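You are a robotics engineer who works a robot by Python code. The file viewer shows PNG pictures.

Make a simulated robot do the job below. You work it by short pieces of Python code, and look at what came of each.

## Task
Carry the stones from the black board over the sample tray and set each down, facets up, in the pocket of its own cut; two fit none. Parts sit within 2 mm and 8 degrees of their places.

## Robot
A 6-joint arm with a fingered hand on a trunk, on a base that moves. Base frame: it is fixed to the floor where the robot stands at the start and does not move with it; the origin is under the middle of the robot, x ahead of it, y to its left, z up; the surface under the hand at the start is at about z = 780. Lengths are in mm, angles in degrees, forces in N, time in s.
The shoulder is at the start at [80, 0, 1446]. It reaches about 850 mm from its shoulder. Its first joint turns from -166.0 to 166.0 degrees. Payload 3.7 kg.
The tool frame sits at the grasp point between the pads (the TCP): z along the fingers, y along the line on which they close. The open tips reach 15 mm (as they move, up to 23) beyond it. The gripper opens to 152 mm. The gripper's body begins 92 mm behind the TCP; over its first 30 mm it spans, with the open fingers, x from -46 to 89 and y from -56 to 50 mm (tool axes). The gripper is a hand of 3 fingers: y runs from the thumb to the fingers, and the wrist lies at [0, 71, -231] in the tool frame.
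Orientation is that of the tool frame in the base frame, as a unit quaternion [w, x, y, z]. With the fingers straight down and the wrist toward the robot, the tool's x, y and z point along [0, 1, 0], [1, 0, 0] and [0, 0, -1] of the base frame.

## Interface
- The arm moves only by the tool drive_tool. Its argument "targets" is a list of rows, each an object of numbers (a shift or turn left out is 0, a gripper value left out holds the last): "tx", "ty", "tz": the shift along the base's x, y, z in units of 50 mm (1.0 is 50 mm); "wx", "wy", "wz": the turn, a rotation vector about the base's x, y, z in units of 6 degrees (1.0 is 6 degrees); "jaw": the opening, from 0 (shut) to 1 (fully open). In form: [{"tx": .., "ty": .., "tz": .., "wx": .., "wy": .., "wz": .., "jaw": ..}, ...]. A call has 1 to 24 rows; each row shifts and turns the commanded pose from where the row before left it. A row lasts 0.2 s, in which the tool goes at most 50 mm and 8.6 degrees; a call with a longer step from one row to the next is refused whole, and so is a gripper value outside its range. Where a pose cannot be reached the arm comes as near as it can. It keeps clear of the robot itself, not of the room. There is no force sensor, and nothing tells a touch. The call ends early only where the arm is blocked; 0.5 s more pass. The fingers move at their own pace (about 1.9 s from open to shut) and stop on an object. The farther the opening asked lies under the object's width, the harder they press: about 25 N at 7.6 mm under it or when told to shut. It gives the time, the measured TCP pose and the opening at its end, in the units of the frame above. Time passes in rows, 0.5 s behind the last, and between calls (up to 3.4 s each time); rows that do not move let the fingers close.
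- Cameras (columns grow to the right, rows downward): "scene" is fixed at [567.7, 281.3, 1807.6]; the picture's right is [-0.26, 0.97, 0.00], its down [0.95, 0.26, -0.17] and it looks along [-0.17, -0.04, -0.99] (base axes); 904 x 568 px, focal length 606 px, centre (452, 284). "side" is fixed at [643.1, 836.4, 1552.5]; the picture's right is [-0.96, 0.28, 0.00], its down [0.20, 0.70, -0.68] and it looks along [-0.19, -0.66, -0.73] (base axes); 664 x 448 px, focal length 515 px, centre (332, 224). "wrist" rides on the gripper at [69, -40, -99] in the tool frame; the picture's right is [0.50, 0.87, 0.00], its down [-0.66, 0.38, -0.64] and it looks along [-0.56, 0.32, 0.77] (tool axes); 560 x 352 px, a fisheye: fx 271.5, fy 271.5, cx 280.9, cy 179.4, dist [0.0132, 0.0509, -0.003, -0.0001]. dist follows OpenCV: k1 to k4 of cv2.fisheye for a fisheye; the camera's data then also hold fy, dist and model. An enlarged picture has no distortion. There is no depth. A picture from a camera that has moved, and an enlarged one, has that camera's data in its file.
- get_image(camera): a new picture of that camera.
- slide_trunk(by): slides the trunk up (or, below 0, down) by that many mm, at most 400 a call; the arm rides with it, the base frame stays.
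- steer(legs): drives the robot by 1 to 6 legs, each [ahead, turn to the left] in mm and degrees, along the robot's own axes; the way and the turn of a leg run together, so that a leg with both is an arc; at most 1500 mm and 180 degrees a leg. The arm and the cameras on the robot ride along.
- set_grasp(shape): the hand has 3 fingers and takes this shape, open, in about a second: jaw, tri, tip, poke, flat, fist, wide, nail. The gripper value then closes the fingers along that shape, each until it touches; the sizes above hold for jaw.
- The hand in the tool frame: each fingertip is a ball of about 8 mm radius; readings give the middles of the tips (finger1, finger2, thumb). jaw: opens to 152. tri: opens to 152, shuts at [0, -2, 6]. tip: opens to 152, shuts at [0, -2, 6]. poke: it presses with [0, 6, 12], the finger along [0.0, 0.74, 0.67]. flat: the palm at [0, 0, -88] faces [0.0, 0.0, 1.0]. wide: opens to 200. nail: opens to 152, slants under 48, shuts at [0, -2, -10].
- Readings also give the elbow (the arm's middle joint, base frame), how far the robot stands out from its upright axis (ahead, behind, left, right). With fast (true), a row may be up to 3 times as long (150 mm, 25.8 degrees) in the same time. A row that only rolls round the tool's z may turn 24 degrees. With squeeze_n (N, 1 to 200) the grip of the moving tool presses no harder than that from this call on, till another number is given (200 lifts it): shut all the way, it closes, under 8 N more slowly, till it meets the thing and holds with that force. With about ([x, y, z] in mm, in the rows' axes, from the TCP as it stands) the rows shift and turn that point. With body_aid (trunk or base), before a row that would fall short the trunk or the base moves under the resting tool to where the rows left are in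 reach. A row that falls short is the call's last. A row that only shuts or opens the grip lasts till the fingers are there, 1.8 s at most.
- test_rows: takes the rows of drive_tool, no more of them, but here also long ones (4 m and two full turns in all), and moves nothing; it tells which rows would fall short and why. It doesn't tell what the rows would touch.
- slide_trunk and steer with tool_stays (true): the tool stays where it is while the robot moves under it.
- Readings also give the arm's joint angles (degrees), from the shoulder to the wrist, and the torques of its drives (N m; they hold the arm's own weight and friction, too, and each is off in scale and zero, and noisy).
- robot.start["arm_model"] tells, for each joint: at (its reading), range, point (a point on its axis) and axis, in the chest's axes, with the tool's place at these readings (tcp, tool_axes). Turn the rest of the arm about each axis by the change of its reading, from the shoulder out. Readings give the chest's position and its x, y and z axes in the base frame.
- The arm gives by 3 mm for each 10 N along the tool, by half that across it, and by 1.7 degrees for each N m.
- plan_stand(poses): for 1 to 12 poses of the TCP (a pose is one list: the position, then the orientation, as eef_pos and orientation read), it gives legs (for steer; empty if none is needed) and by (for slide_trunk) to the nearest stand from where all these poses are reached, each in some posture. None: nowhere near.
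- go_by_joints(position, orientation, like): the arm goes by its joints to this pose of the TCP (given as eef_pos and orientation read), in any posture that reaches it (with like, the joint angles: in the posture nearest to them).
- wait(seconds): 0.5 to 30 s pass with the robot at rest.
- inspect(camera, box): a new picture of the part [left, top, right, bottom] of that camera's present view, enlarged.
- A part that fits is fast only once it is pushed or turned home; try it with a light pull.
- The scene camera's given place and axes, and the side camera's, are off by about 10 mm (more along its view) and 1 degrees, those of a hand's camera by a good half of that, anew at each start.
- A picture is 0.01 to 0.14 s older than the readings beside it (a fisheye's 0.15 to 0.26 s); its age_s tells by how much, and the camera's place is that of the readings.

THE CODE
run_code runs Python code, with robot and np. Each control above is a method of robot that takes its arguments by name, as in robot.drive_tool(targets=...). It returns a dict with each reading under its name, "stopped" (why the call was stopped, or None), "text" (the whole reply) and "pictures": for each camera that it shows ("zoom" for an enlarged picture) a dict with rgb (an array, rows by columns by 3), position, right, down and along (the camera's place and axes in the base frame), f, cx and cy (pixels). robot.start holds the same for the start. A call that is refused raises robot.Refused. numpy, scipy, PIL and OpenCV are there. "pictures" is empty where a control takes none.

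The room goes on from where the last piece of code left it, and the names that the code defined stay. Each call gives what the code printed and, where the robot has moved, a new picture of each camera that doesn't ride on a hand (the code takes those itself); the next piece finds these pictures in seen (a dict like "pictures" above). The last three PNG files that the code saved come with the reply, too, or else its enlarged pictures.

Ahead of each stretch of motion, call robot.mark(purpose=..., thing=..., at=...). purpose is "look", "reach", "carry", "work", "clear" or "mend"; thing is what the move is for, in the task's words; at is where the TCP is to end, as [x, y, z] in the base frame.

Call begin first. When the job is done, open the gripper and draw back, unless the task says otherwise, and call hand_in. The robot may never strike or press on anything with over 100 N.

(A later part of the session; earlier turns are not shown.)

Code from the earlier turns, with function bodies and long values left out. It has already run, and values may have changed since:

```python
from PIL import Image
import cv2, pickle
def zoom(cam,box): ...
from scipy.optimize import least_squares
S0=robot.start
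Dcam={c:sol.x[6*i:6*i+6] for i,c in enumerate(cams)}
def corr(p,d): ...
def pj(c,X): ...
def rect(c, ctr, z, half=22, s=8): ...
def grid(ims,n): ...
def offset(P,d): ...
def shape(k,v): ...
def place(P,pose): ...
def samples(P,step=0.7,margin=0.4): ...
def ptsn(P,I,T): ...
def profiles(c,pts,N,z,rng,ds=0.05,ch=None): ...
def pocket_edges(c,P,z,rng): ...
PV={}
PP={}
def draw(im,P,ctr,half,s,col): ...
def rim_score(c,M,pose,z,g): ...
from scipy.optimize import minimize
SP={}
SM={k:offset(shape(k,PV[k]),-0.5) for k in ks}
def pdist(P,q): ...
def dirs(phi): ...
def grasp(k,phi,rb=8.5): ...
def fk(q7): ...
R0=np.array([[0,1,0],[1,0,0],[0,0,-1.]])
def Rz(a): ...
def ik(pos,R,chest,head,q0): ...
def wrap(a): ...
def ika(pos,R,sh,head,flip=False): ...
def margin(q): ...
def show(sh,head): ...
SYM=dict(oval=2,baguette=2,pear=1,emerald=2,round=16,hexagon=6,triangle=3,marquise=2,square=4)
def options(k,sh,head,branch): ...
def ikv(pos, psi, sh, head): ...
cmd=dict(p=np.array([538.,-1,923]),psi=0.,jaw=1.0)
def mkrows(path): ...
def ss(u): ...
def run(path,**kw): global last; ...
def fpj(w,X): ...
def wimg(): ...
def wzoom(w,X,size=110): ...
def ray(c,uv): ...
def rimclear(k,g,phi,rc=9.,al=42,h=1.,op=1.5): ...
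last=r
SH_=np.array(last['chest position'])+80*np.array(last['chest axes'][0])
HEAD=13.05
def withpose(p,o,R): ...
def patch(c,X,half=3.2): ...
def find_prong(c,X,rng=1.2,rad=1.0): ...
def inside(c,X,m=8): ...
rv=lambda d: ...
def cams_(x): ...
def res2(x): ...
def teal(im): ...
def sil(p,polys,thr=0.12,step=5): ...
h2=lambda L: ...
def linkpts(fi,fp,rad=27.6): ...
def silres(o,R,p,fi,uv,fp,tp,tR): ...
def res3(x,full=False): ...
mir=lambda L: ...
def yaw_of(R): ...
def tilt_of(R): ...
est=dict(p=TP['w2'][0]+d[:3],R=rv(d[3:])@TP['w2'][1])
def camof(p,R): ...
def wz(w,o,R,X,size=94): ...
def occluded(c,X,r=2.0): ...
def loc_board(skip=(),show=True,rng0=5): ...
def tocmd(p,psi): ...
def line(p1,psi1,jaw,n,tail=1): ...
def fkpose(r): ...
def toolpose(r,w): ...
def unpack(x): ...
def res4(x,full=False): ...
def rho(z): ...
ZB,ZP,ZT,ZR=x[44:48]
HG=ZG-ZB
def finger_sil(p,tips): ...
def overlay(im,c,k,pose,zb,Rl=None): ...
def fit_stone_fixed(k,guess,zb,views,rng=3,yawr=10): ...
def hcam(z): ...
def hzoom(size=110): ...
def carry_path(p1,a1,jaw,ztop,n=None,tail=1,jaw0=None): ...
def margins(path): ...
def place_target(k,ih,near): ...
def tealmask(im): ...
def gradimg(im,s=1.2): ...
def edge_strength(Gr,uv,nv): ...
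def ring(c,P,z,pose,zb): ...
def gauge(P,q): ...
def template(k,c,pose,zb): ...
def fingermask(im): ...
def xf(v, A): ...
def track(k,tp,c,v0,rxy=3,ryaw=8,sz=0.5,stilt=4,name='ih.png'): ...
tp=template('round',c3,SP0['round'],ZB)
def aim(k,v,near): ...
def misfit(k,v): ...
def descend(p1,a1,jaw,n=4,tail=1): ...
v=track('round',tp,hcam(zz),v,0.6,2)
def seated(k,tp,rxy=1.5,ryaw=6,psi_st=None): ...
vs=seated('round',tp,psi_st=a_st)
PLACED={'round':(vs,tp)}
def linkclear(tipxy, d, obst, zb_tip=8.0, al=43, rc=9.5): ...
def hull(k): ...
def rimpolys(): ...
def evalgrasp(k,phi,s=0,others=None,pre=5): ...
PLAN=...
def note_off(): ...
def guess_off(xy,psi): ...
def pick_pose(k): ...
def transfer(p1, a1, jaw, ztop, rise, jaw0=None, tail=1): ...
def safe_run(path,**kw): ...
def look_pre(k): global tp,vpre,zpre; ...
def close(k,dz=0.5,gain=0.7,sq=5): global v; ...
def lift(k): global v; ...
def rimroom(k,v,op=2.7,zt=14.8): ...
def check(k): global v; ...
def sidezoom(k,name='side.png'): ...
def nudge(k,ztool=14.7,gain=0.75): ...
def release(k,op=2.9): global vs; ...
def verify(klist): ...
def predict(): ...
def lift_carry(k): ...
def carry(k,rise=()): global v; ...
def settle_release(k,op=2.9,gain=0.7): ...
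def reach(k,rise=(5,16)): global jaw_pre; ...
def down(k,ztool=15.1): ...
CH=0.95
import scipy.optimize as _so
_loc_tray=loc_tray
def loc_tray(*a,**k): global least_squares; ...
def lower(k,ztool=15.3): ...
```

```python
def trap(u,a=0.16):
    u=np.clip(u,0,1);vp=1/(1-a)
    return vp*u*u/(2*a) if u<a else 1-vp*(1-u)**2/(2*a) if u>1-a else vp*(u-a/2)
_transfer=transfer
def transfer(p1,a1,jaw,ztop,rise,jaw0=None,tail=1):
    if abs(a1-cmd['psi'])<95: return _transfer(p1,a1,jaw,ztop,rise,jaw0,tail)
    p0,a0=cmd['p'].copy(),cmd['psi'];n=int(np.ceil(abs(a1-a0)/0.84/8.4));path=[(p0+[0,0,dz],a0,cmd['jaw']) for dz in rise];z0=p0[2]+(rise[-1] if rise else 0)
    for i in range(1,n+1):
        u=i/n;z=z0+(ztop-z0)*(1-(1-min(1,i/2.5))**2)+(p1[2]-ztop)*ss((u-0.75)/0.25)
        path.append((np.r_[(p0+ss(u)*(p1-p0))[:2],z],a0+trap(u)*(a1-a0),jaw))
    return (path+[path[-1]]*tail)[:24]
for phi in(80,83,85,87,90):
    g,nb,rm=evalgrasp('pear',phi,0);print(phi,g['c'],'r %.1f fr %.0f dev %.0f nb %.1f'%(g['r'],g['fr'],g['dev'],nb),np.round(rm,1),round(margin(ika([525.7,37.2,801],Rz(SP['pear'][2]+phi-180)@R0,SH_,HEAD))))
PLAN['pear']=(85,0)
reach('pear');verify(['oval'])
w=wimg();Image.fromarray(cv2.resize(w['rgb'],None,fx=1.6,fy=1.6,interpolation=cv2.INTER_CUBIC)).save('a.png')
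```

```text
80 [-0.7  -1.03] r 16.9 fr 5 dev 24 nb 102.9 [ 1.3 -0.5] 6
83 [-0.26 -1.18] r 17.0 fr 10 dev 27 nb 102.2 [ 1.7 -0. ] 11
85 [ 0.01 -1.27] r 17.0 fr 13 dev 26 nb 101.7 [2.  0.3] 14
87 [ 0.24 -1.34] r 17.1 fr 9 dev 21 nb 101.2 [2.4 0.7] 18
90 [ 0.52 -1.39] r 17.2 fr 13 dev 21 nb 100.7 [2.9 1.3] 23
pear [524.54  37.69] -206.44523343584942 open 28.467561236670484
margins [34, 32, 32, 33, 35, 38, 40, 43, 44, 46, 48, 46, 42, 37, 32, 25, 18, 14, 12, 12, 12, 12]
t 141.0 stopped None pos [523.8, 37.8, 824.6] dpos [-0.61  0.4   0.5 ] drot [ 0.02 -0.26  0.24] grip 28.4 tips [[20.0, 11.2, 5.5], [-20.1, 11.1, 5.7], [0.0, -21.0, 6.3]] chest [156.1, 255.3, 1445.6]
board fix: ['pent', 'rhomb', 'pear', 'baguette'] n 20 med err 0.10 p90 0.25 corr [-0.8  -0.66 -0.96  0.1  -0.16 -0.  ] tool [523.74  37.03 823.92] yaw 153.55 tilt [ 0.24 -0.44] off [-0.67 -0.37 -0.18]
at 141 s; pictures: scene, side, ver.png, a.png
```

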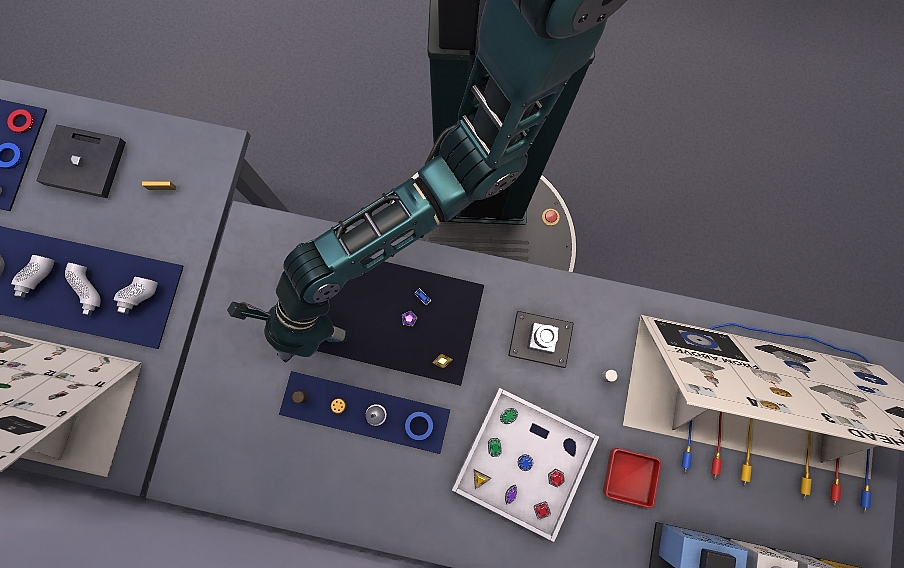

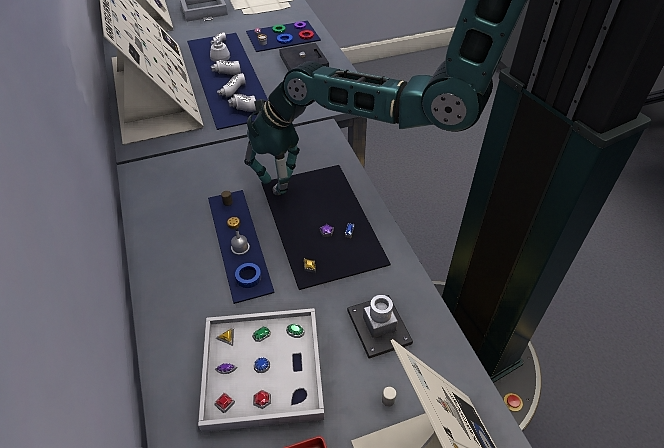

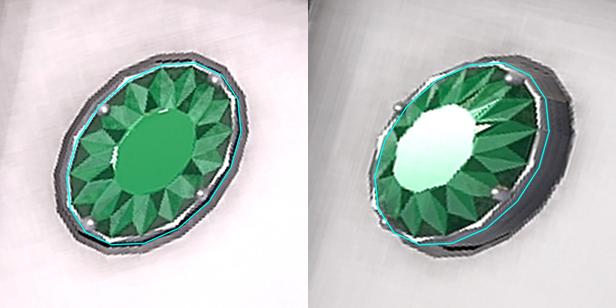

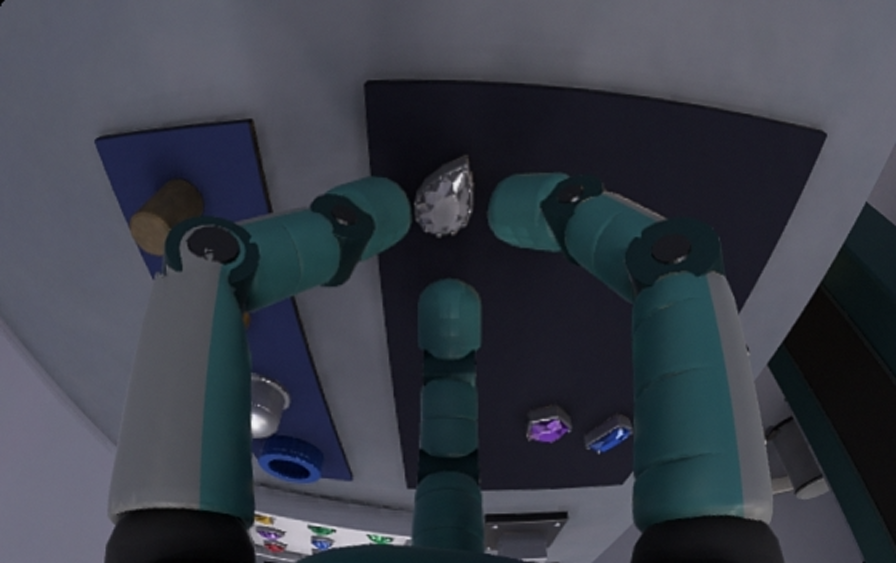

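```python
def views(k):
    out=[]
    for cam in('scene','side'):
        base=corr(S0['pictures'][cam],Dcam[cam]);u=pj(base,np.r_[PP[k][:2],ZT+3]);H,W=base['rgb'].shape[:2]
        x0=np.clip(u[0]-W/12,0,W-W/6);y0=np.clip(u[1]-H/12,0,H-H/6);out.append(corr(zoom(cam,[x0,y0,x0+W/6,y0+H/6]),Dcam[cam]))
    return out
def wire_fit(k):
    cs=views(k);Gs_=[gradimg(c['rgb'],0.8) for c in cs];vs_=PLACED[k][0];tpk=PLACED[k][1];A,B=tpk['A'],tpk['B'];m=A[:,2]>9.5;A,B=A[m][::2],B[m][::2]
    def sc(v,i):
        u=pj(cs[i],xf(v,A));t=pj(cs[i],xf(v,B))-u;t/=np.linalg.norm(t,axis=1)[:,None]+1e-9;n=np.c_[t[:,1],-t[:,0]]
        return np.mean(np.tanh((edge_strength(Gs_[i],u,n)-0.7*edge_strength(Gs_[i],u,t))/0.6))
    cand=[np.r_[PP[k][:2]+[dx,dy],vs_[2],ZT-5.8,0,0] for dx in np.arange(-1.2,1.3,.2) for dy in np.arange(-1.2,1.3,.2)]
    v0=max(cand,key=lambda v:sc(v,0));v0=max([v0+[0,0,0,dz,0,0] for dz in np.arange(-2,5,.25)],key=lambda v:sc(v,0)+sc(v,1))
    f=lambda y:-(sc(np.r_[y,0,0],0)+sc(np.r_[y,0,0],1))
    y=minimize(f,v0[:4],method='Nelder-Mead',options=dict(initial_simplex=v0[:4]+np.vstack([np.zeros(4),np.diag([.15,.15,1,.3])]))).x;per=360/SYM[k]
    print(k,'dxy',y[:2]-PP[k][:2],'dyaw %.1f'%((y[2]-PP[k][2]+per/2)%per-per/2),'bottom %.2f'%(y[3]-ZT),'score %.2f'%-f(y))
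    ims=[]
    for c in cs:
        im=draw(rect(c,PP[k],y[3]+HG,22,7),place(SM[k],y[:3]),PP[k],22,7,(0,255,255));ims.append(im)
    ims.append(draw(rect(cs[1],PP[k],ZT,22,7),place(offset(shape(k,PV[k]),CH),PP[k]),PP[k],22,7,(255,0,0)))
    return ims
ims=[]
for k in PLACED: ims+=wire_fit(k)
Image.fromarray(grid(ims,6)).save('ver.png')
```

```text
round dxy [ 0.07 -0.07] dyaw -2.4 bottom -5.10 score 1.14
triangle dxy [0.77 0.2 ] dyaw 1.7 bottom -4.89 score 1.25
marquise dxy [0.9  0.46] dyaw -0.3 bottom -5.15 score 1.13
hexagon dxy [0.42 0.1 ] dyaw 1.1 bottom -4.94 score 1.19
square dxy [ 0.22 -0.56] dyaw -0.2 bottom -5.16 score 1.24
emerald dxy [-0.13  0.45] dyaw -0.1 bottom -4.79 score 1.26
oval dxy [-0.07 -0.42] dyaw -0.6 bottom -4.73 score 1.18
at 141 s; pictures: ver.png
```

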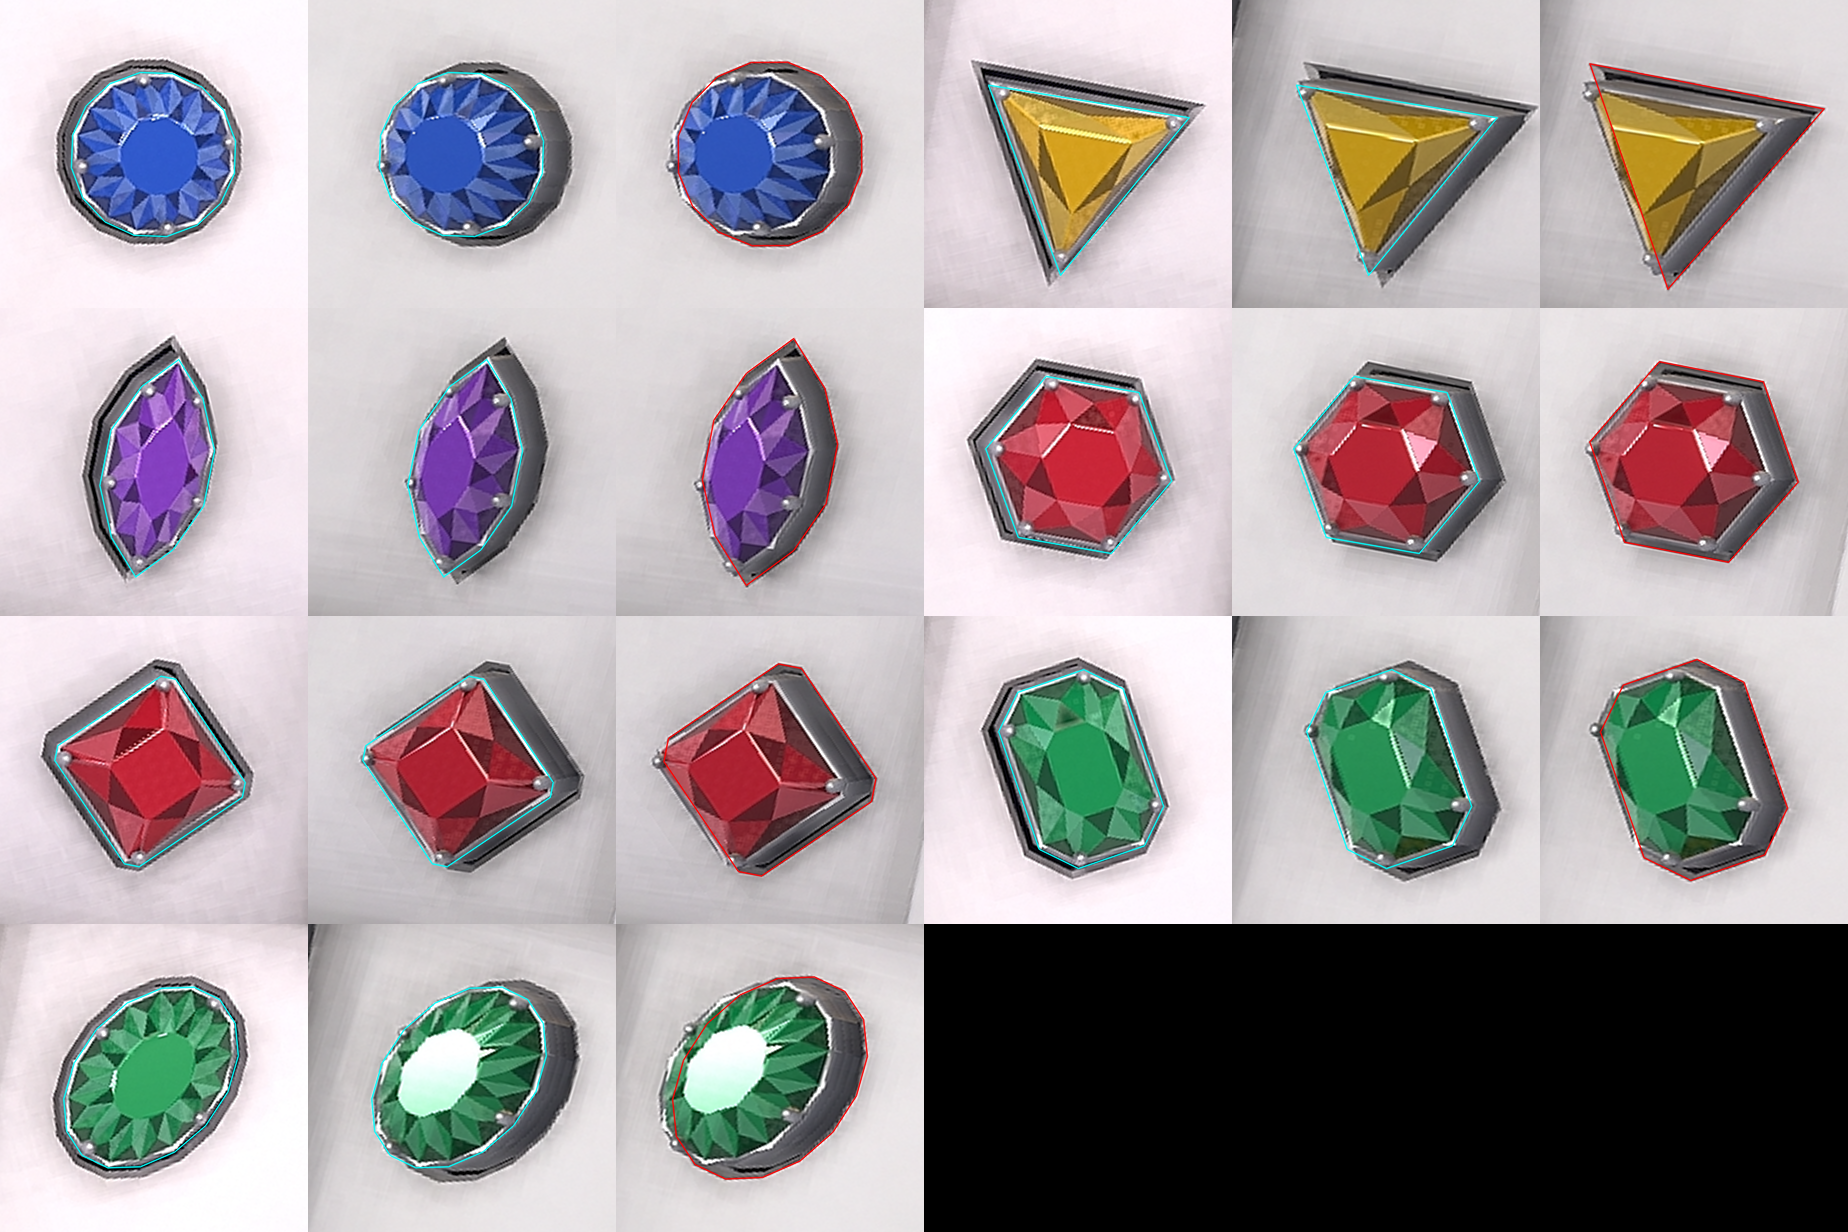

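```python
down('pear',14.6)
```

```text
t 142.7 stopped None pos [524.4, 37.9, 801.2] dpos [-0.91 -0.04  0.62] drot [ 0.06 -0.1   0.23] grip 28.3 tips [[19.7, 10.6, 5.1], [-20.1, 11.1, 5.7], [0.0, -21.0, 6.3]] chest [156.0, 255.4, 1445.6]
fk [524.84  37.87 801.09] fk-cmd [-0.47 -0.07  0.51]
board fix: ['pent', 'rhomb', 'pear', 'baguette'] n 19 med err 0.08 p90 0.27 corr [-0.48  0.33  0.6   0.16 -0.4   0.12] tool [524.06  38.02 801.08] yaw 153.65 tilt [ 0.36 -0.59] off [-1.25  0.08  0.5 ]
stone seen [-0.1  -0.05 -0.54] 11 0.56 | hand error [-0.48  0.33] yaw 0.1 tool over board 15.20
at 143 s; pictures: scene, side, pre.png
```

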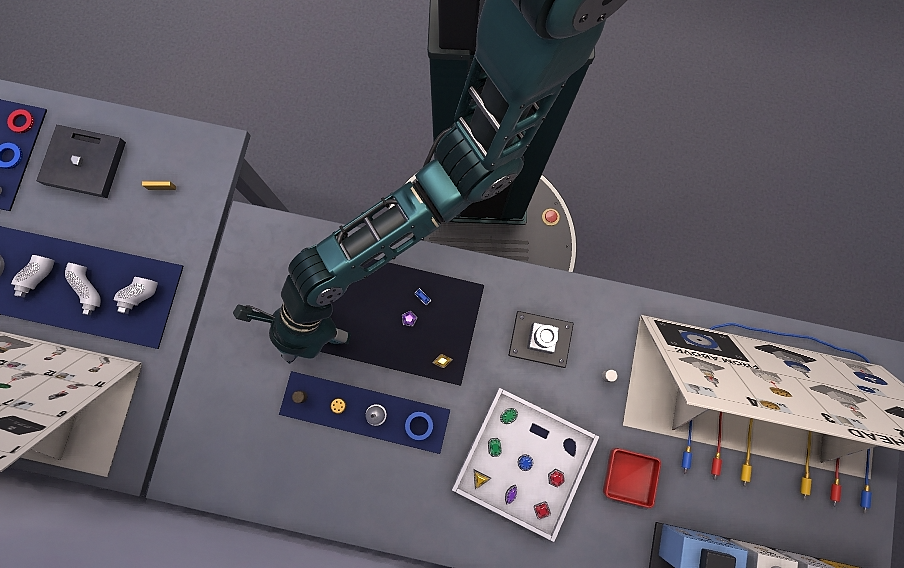

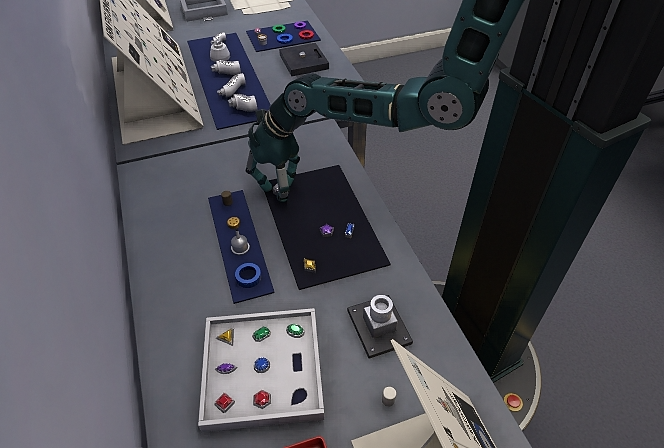

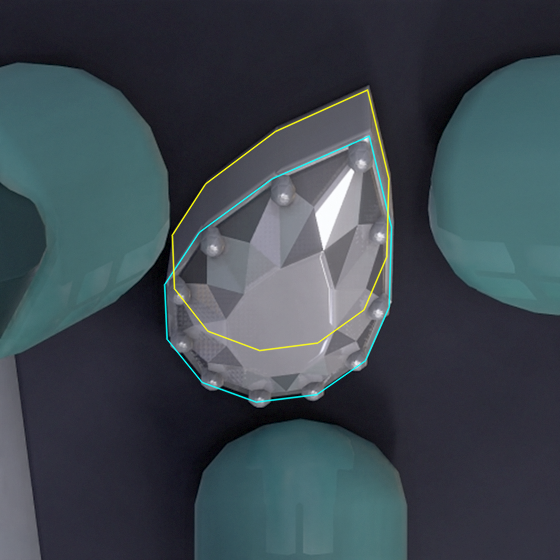

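```python
close('pear',dz=-0.1);print('phi now',(180-v[2])%120)
xy,psi=aim('pear',v,-59);print(xy,psi,[margin(ika(np.r_[xy+[1,2.5],z],Rz(psi)@R0,SH_+[1.3,0,0.7],HEAD)) for z in(813,832,846)])
```

```text
t 144.3 stopped None pos [524.3, 37.8, 800.8] dpos [-1.01 -0.14  0.02] drot [ 0.02 -0.26  0.23] grip 20.1 tips [[14.4, 7.9, 6.2], [-13.4, 8.2, 5.7], [0.1, -18.5, 5.0]] chest [156.1, 255.3, 1445.6]
radii [16.42 15.71 18.5 ] expected 17.0 fk-cmd [-0.64 -0.19 -0.19]
board fix: ['pent', 'rhomb', 'baguette'] n 7 med err 0.03 p90 0.24 corr [-0.03  0.12 -0.23  0.   -0.05  0.17] tool [524.03  38.14 801.06] yaw 153.73 tilt [ 0.16 -0.31] off [-1.28  0.21  0.28]
tool over board 15.18
track pear [  -1.84    0.45 -260.77  -14.99    0.38   -0.95] score 0.67 n 2018 of 2953 [np.float64(0.67), np.float64(0.67), np.float64(0.67)]
phi now 80.76512448668853
[592.96 489.73] -65.13490383835733 [np.float64(35.73839645261444), np.float64(31.349192999414086), np.float64(28.43700469244982)]
at 144 s; pictures: scene, side, ih.png
```

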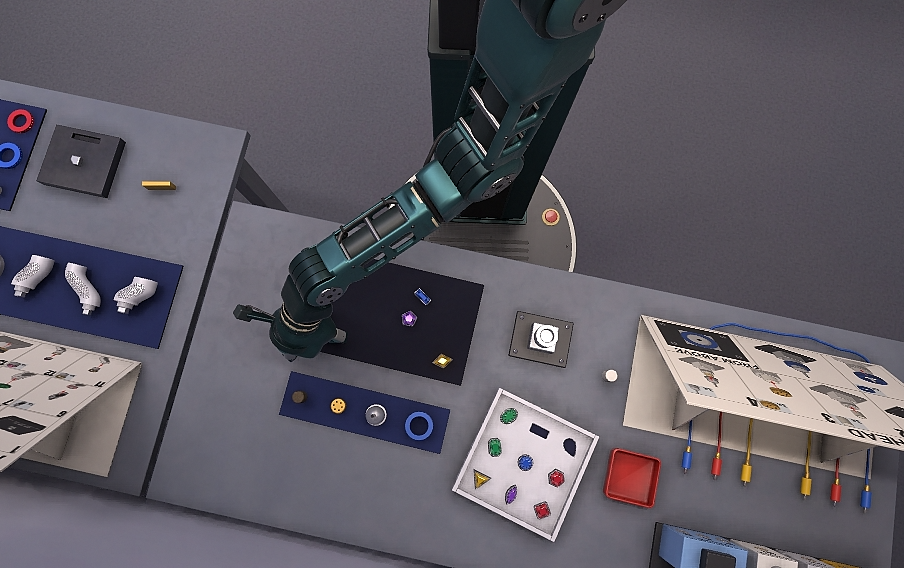

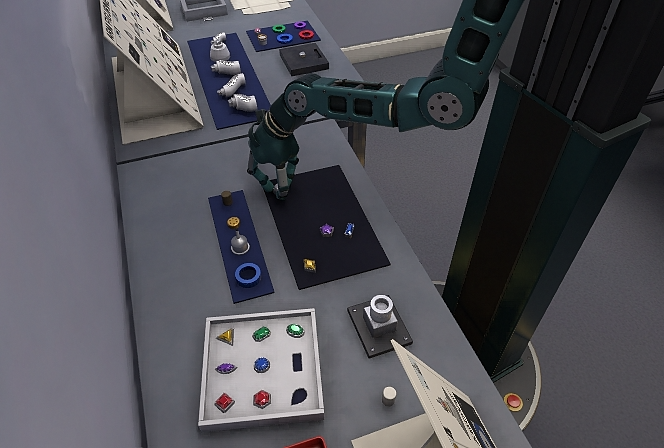

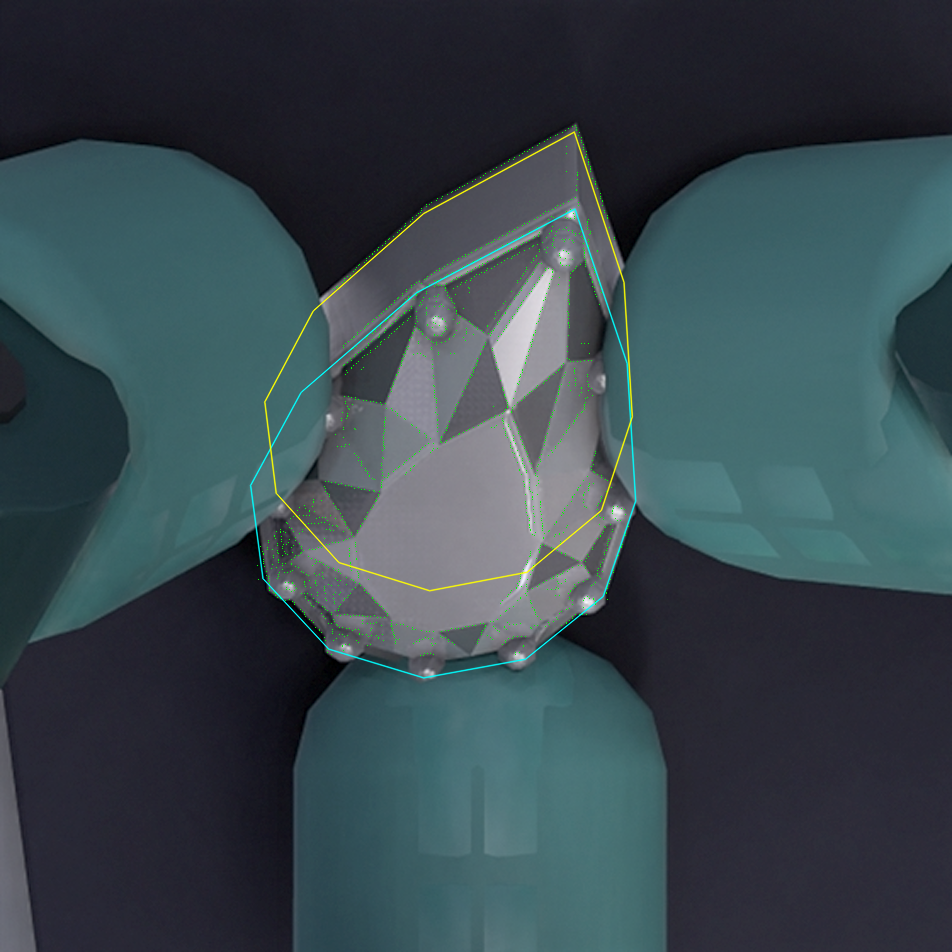

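```python
lift_carry('pear')
```

```text
t 145.6 stopped None pos [524.4, 39.8, 823.0] dpos [-0.91  1.86  0.22] drot [ 0.02 -0.26  0.23] grip 18.9 tips [[14.4, 7.9, 6.2], [-13.4, 8.2, 5.7], [0.1, -18.5, 5.0]] chest [156.1, 255.2, 1445.6]
radii [16.42 15.71 18.5 ]
track pear [  -1.9     0.64 -260.63  -14.94   -2.53   -1.2 ] score 0.65 n 1992 of 2953 [np.float64(0.65), np.float64(0.65), np.float64(0.65)]
pear [593.07 489.75] -65.27258561281769
margins [12, 15, 21, 28, 35, 40, 44, 47, 47, 45, 44, 43, 41, 39, 38, 36, 34, 32, 31, 31, 31, 31, 31, 31]
t 150.9 stopped None pos [593.6, 493.3, 831.3] dpos [-0.68  1.16 -1.01] drot [-0.16  0.2   0.09] grip 18.6 tips [[14.4, 7.9, 6.2], [-13.4, 8.2, 5.7], [0.3, -17.5, 5.2]] chest [156.2, 255.4, 1445.6]
radii [16.42 15.71 17.5 ] fk-cmd [ 0.24 -0.06 -0.48]
tray fix: {'oval': (28, 0.16, 0.16), 'baguette': (56, 0.08, 0.08), 'pear': (32, 0.04, 0.04), 'emerald': (5, 0.08, 0.08), 'hexagon': (36, 0.0, 0.04), 'triangle': (58, -0.0, 0.02), 'marquise': (30, -0.08, 0.16), 'square': (34, 0.02, 0.12)} corr [-0.32 -0.76 -0.21  0.   -0.    0.11] tool [592.75 488.99 831.12] yaw -65.23 tilt [-0.1   0.15] off [-1.53 -3.15 -1.2 ]
track pear [  -1.74    0.79 -260.26  -15.54   -3.94   -1.35] score 0.53 n 1818 of 2953 [np.float64(0.53), np.float64(0.52), np.float64(0.52)]
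misfit [-0.28 -0.94] yaw 0.41 stone bottom over tray 18.27 tool over tray 33.79
rim room (held, open) [[18.0, 17.8], [10.0, 8.9], [1.2, -0.5]]
at 151 s; pictures: scene, side, tr.png, ih.png
```

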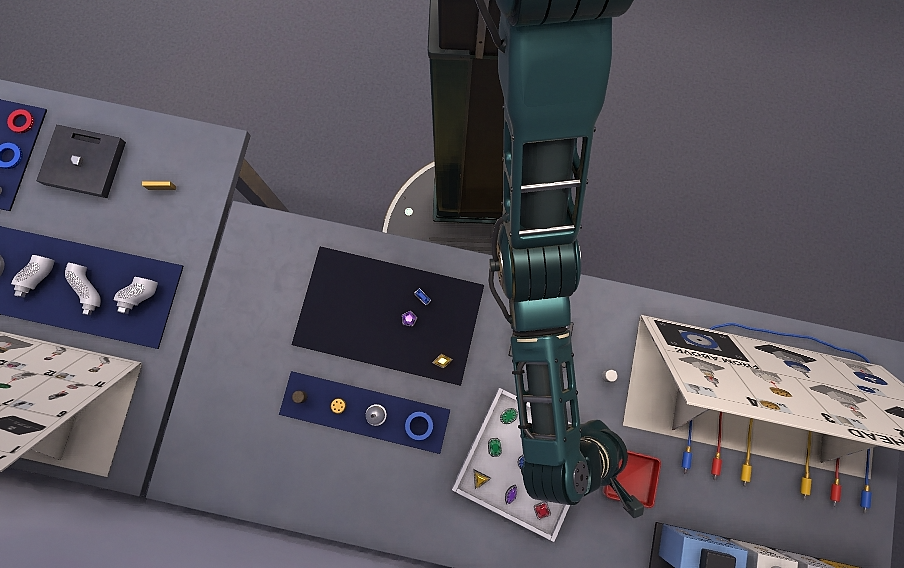

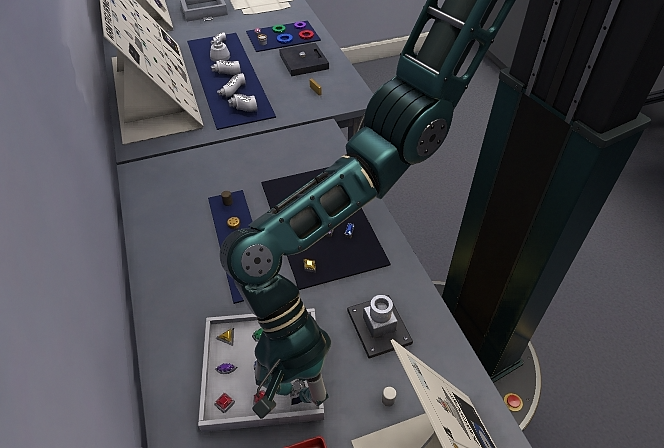

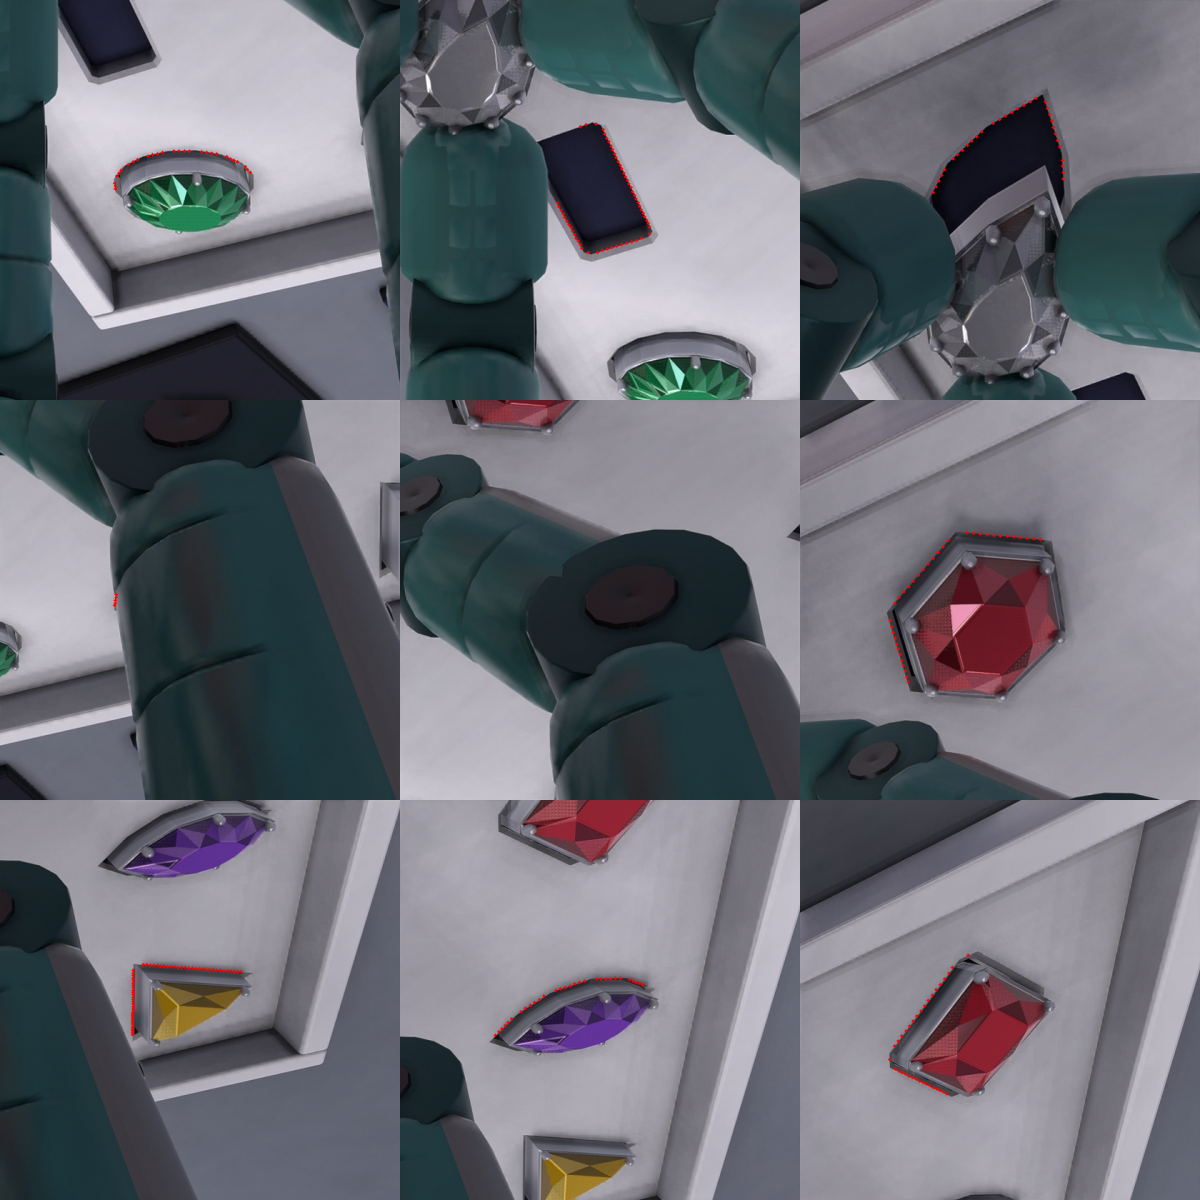

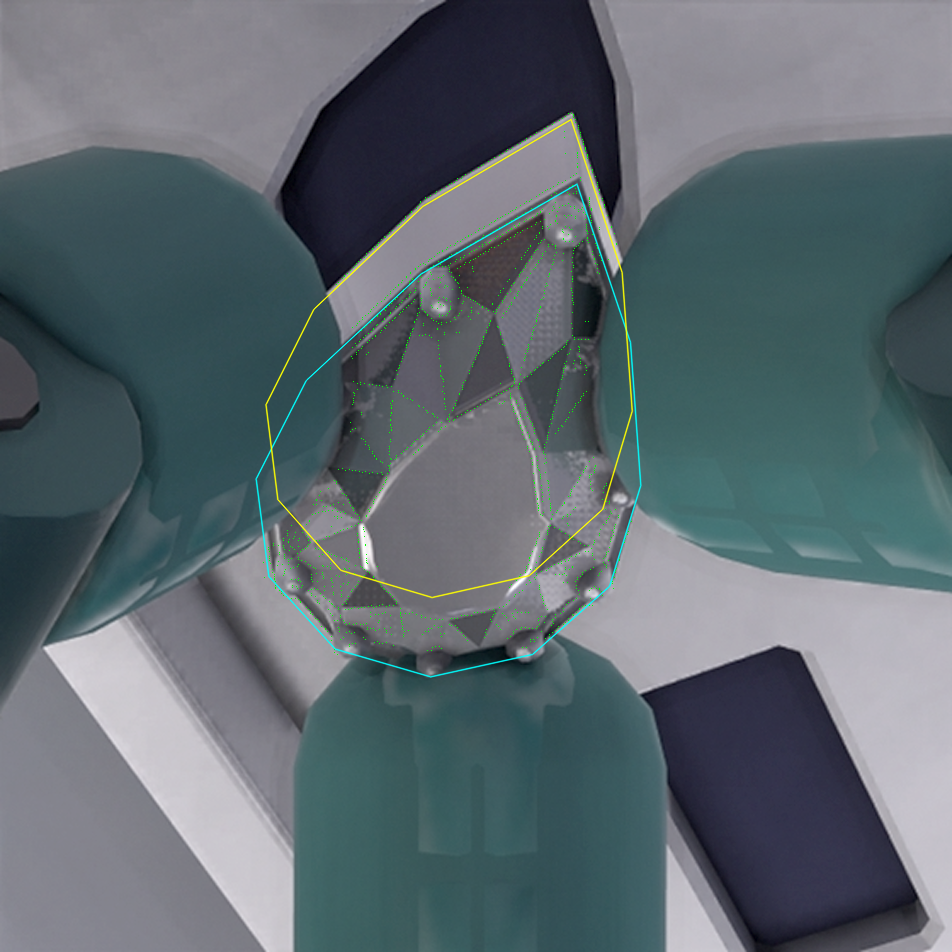

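```python
lower('pear',15.3);settle_release('pear',op=2.7)
```

```text
misfit [-0.28 -0.94] yaw 0.41 stone bottom over tray 18.27 tool over tray 33.79
t 153.2 stopped None pos [593.6, 493.8, 812.9] dpos [-0.87  1.03 -0.92] drot [-0.16  0.2   0.49] grip 19.4 tips [[14.4, 7.9, 6.2], [-13.4, 8.2, 5.7], [0.3, -17.5, 5.2]] chest [156.1, 255.4, 1445.6]
fk-cmd [-1.17  0.48 -0.83]
tray fix: {'oval': (28, 0.16, 0.16), 'baguette': (68, 0.06, 0.06), 'pear': (8, 0.02, 0.07), 'hexagon': (32, 0.03, 0.03), 'triangle': (58, 0.03, 0.03), 'marquise': (30, -0.1, 0.15), 'square': (34, -0.01, 0.16)} corr [-0.9   0.41 -0.19  0.   -0.    0.05] tool [592.04 490.03 812.44] yaw -65.26 tilt [-0.1   0.17] off [-2.43 -2.74 -1.39]
track pear [  -1.69    0.66 -260.24  -15.64   -3.2    -0.91] score 0.51 n 1822 of 2953 [np.float64(0.51), np.float64(0.51), np.float64(0.51)]
misfit [-1.04  0.06] yaw 0.41 stone bottom over tray -0.52 tool over tray 15.11
misfit [-1.04  0.06] yaw 0.41 stone bottom over tray -0.52 tool over tray 15.11
t 154.5 stopped None pos [593.4, 494.3, 813.1] dpos [-1.8   1.57 -0.52] drot [-0.16  0.2   0.49] grip 19.0 tips [[14.4, 7.9, 6.2], [-13.4, 8.2, 5.7], [-0.6, -17.0, 4.9]] chest [156.2, 255.4, 1445.6]
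fk-cmd [-0.6   1.24 -0.5 ]
tray fix: {'oval': (28, 0.17, 0.17), 'baguette': (66, 0.03, 0.03), 'pear': (6, -0.02, 0.08), 'hexagon': (31, 0.02, 0.02), 'triangle': (58, 0.03, 0.03), 'marquise': (30, -0.1, 0.17), 'square': (34, -0.08, 0.15)} corr [ 0.17  0.3   0.13  0.   -0.    0.07] tool [592.94 490.28 812.37] yaw -65.24 tilt [-0.06  0.15] off [-2.25 -2.45 -1.26]
track pear [  -1.62    0.72 -260.35  -15.57   -2.82   -1.26] score 0.52 n 1867 of 2953 [np.float64(0.52), np.float64(0.52), np.float64(0.52)]
misfit [-0.01  0.28] yaw 0.31 stone bottom over tray -0.51 tool over tray 15.04
t 155.2 stopped None pos [593.7, 493.1, 814.9] dpos [-1.5   0.37 -0.22] drot [-0.16  0.2   0.49] grip 21.7 tips [[15.9, 9.2, 6.6], [-15.3, 8.3, 5.7], [-0.1, -18.5, 6.5]] chest [156.2, 255.3, 1445.6]
radii [18.37 17.41 18.5 ] asked 19.1
tray fix: {'oval': (28, -0.08, 0.09), 'baguette': (63, 0.12, 0.12), 'pear': (7, -0.01, 0.27), 'emerald': (5, 0.47, 0.47), 'hexagon': (31, 0.08, 0.08), 'triangle': (58, 0.27, 0.27), 'marquise': (31, 0.04, 0.04), 'square': (34, -0.1, 0.1)} corr [ 0.56 -0.44 -0.5   0.   -0.   -0.12] tool [593.51 489.84 813.37] yaw -65.45 tilt [-0.06  0.14] off [-1.69 -2.88 -1.76]
track pear [ 593.2   491.32 -324.82  795.96   -0.68    1.7 ] score 0.47 n 2225 of 2953 [np.float64(0.44), np.float64(0.47), np.float64(0.39)]
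seat pear dxy [ 0.53 -0.2 ] dyaw 1.1 bottom -1.36 tilt [-0.68  1.7 ]
at 155 s; pictures: scene, side, ih.png, side.png
```

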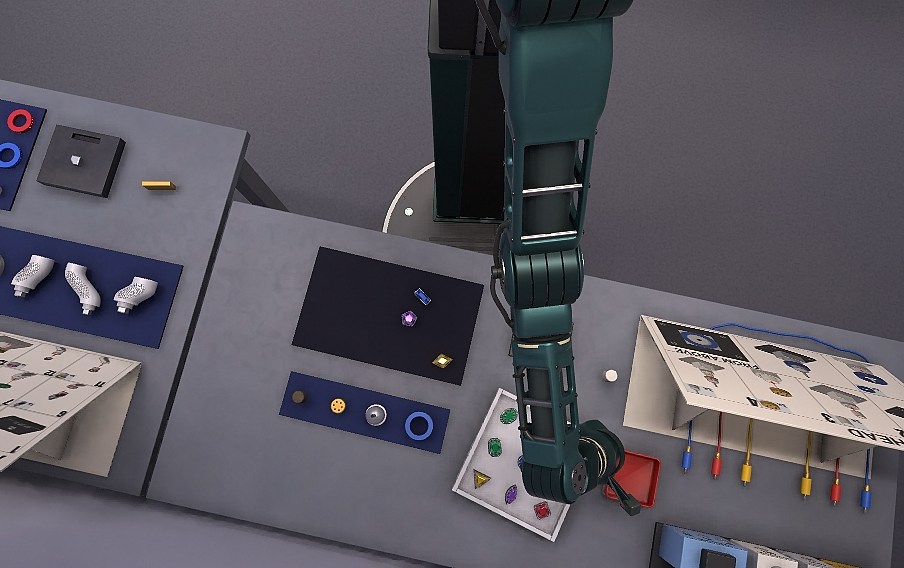

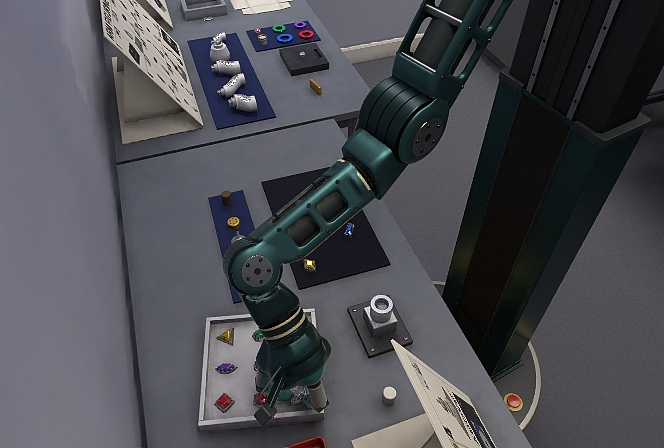

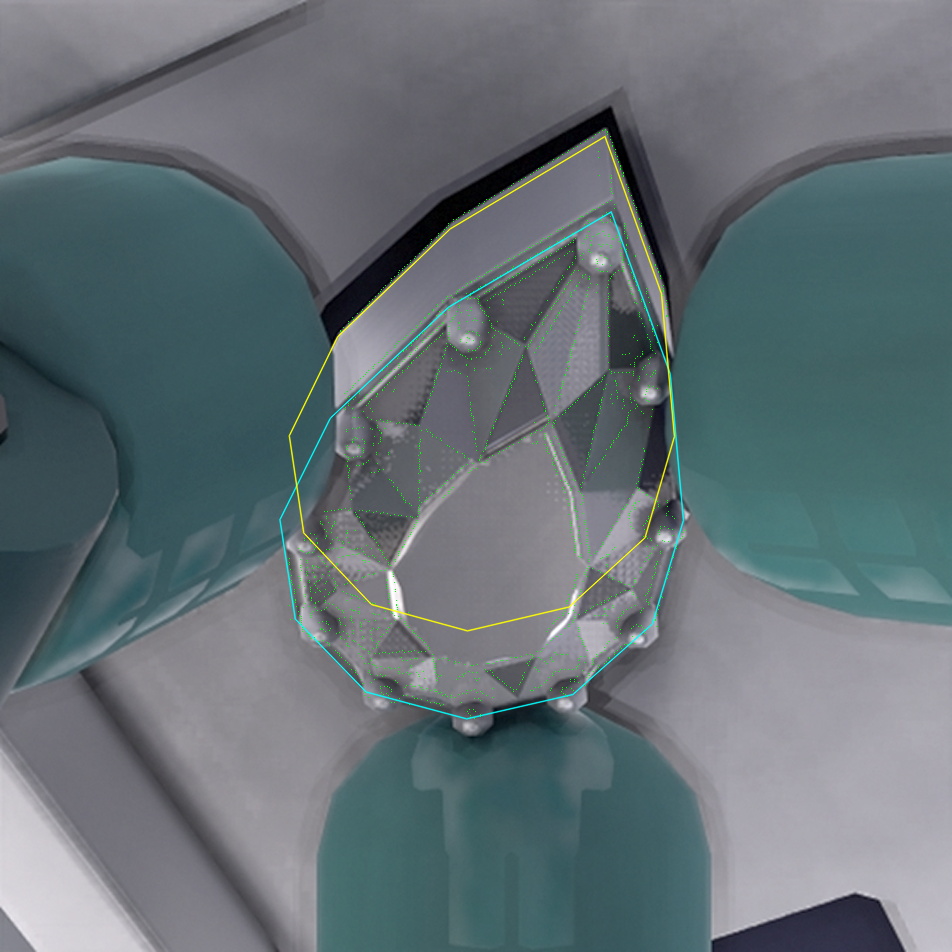

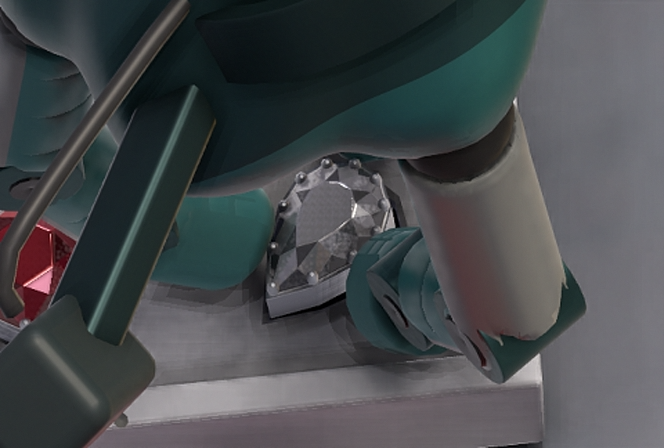

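```python
a_st=vs[2];j=cmd['jaw']+3.2/152;p1=cmd['p'].copy()
robot.mark(purpose='clear',thing='pear stone',at=[float(q) for q in p1])
run([(p1,cmd['psi'],j)]*4);print('radii',np.linalg.norm(np.array(last['fingertips'])[:,:2],axis=1))
loc_tray(2,show=False);vs=seated('pear',tp,psi_st=a_st);PLACED['pear']=(vs,tp);sidezoom('pear')
```

```text
t 156.3 stopped None pos [593.5, 493.1, 814.6] dpos [-1.7   0.37 -0.52] drot [-0.16  0.2   0.49] grip 26.1 tips [[18.0, 9.8, 5.8], [-18.3, 10.7, 6.5], [-0.1, -20.5, 6.4]] chest [156.2, 255.4, 1445.6]
radii [20.49 21.2  20.5 ]
tray fix: {'oval': (28, 0.16, 0.16), 'baguette': (66, 0.03, 0.03), 'pear': (5, -0.02, 0.02), 'emerald': (8, 0.08, 0.08), 'round': (2, 0.09, 0.09), 'hexagon': (30, 0.03, 0.03), 'triangle': (48, 0.03, 0.06), 'marquise': (30, -0.09, 0.14), 'square': (34, -0.05, 0.14)} corr [-0.61  0.44  0.86  0.   -0.    0.06] tool [592.9  490.28 814.22] yaw -65.23 tilt [-0.07  0.16] off [-2.3  -2.44 -0.9 ]
track pear [ 593.11  491.46 -320.62  795.06    5.85   -3.8 ] score 0.41 n 2388 of 2953 [np.float64(0.41), np.float64(0.41), np.float64(0.39)]
seat pear dxy [ 0.44 -0.06] dyaw 5.3 bottom -2.26 tilt [ 5.85 -3.8 ]
at 156 s; pictures: scene, side, ih.png, side.png
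```

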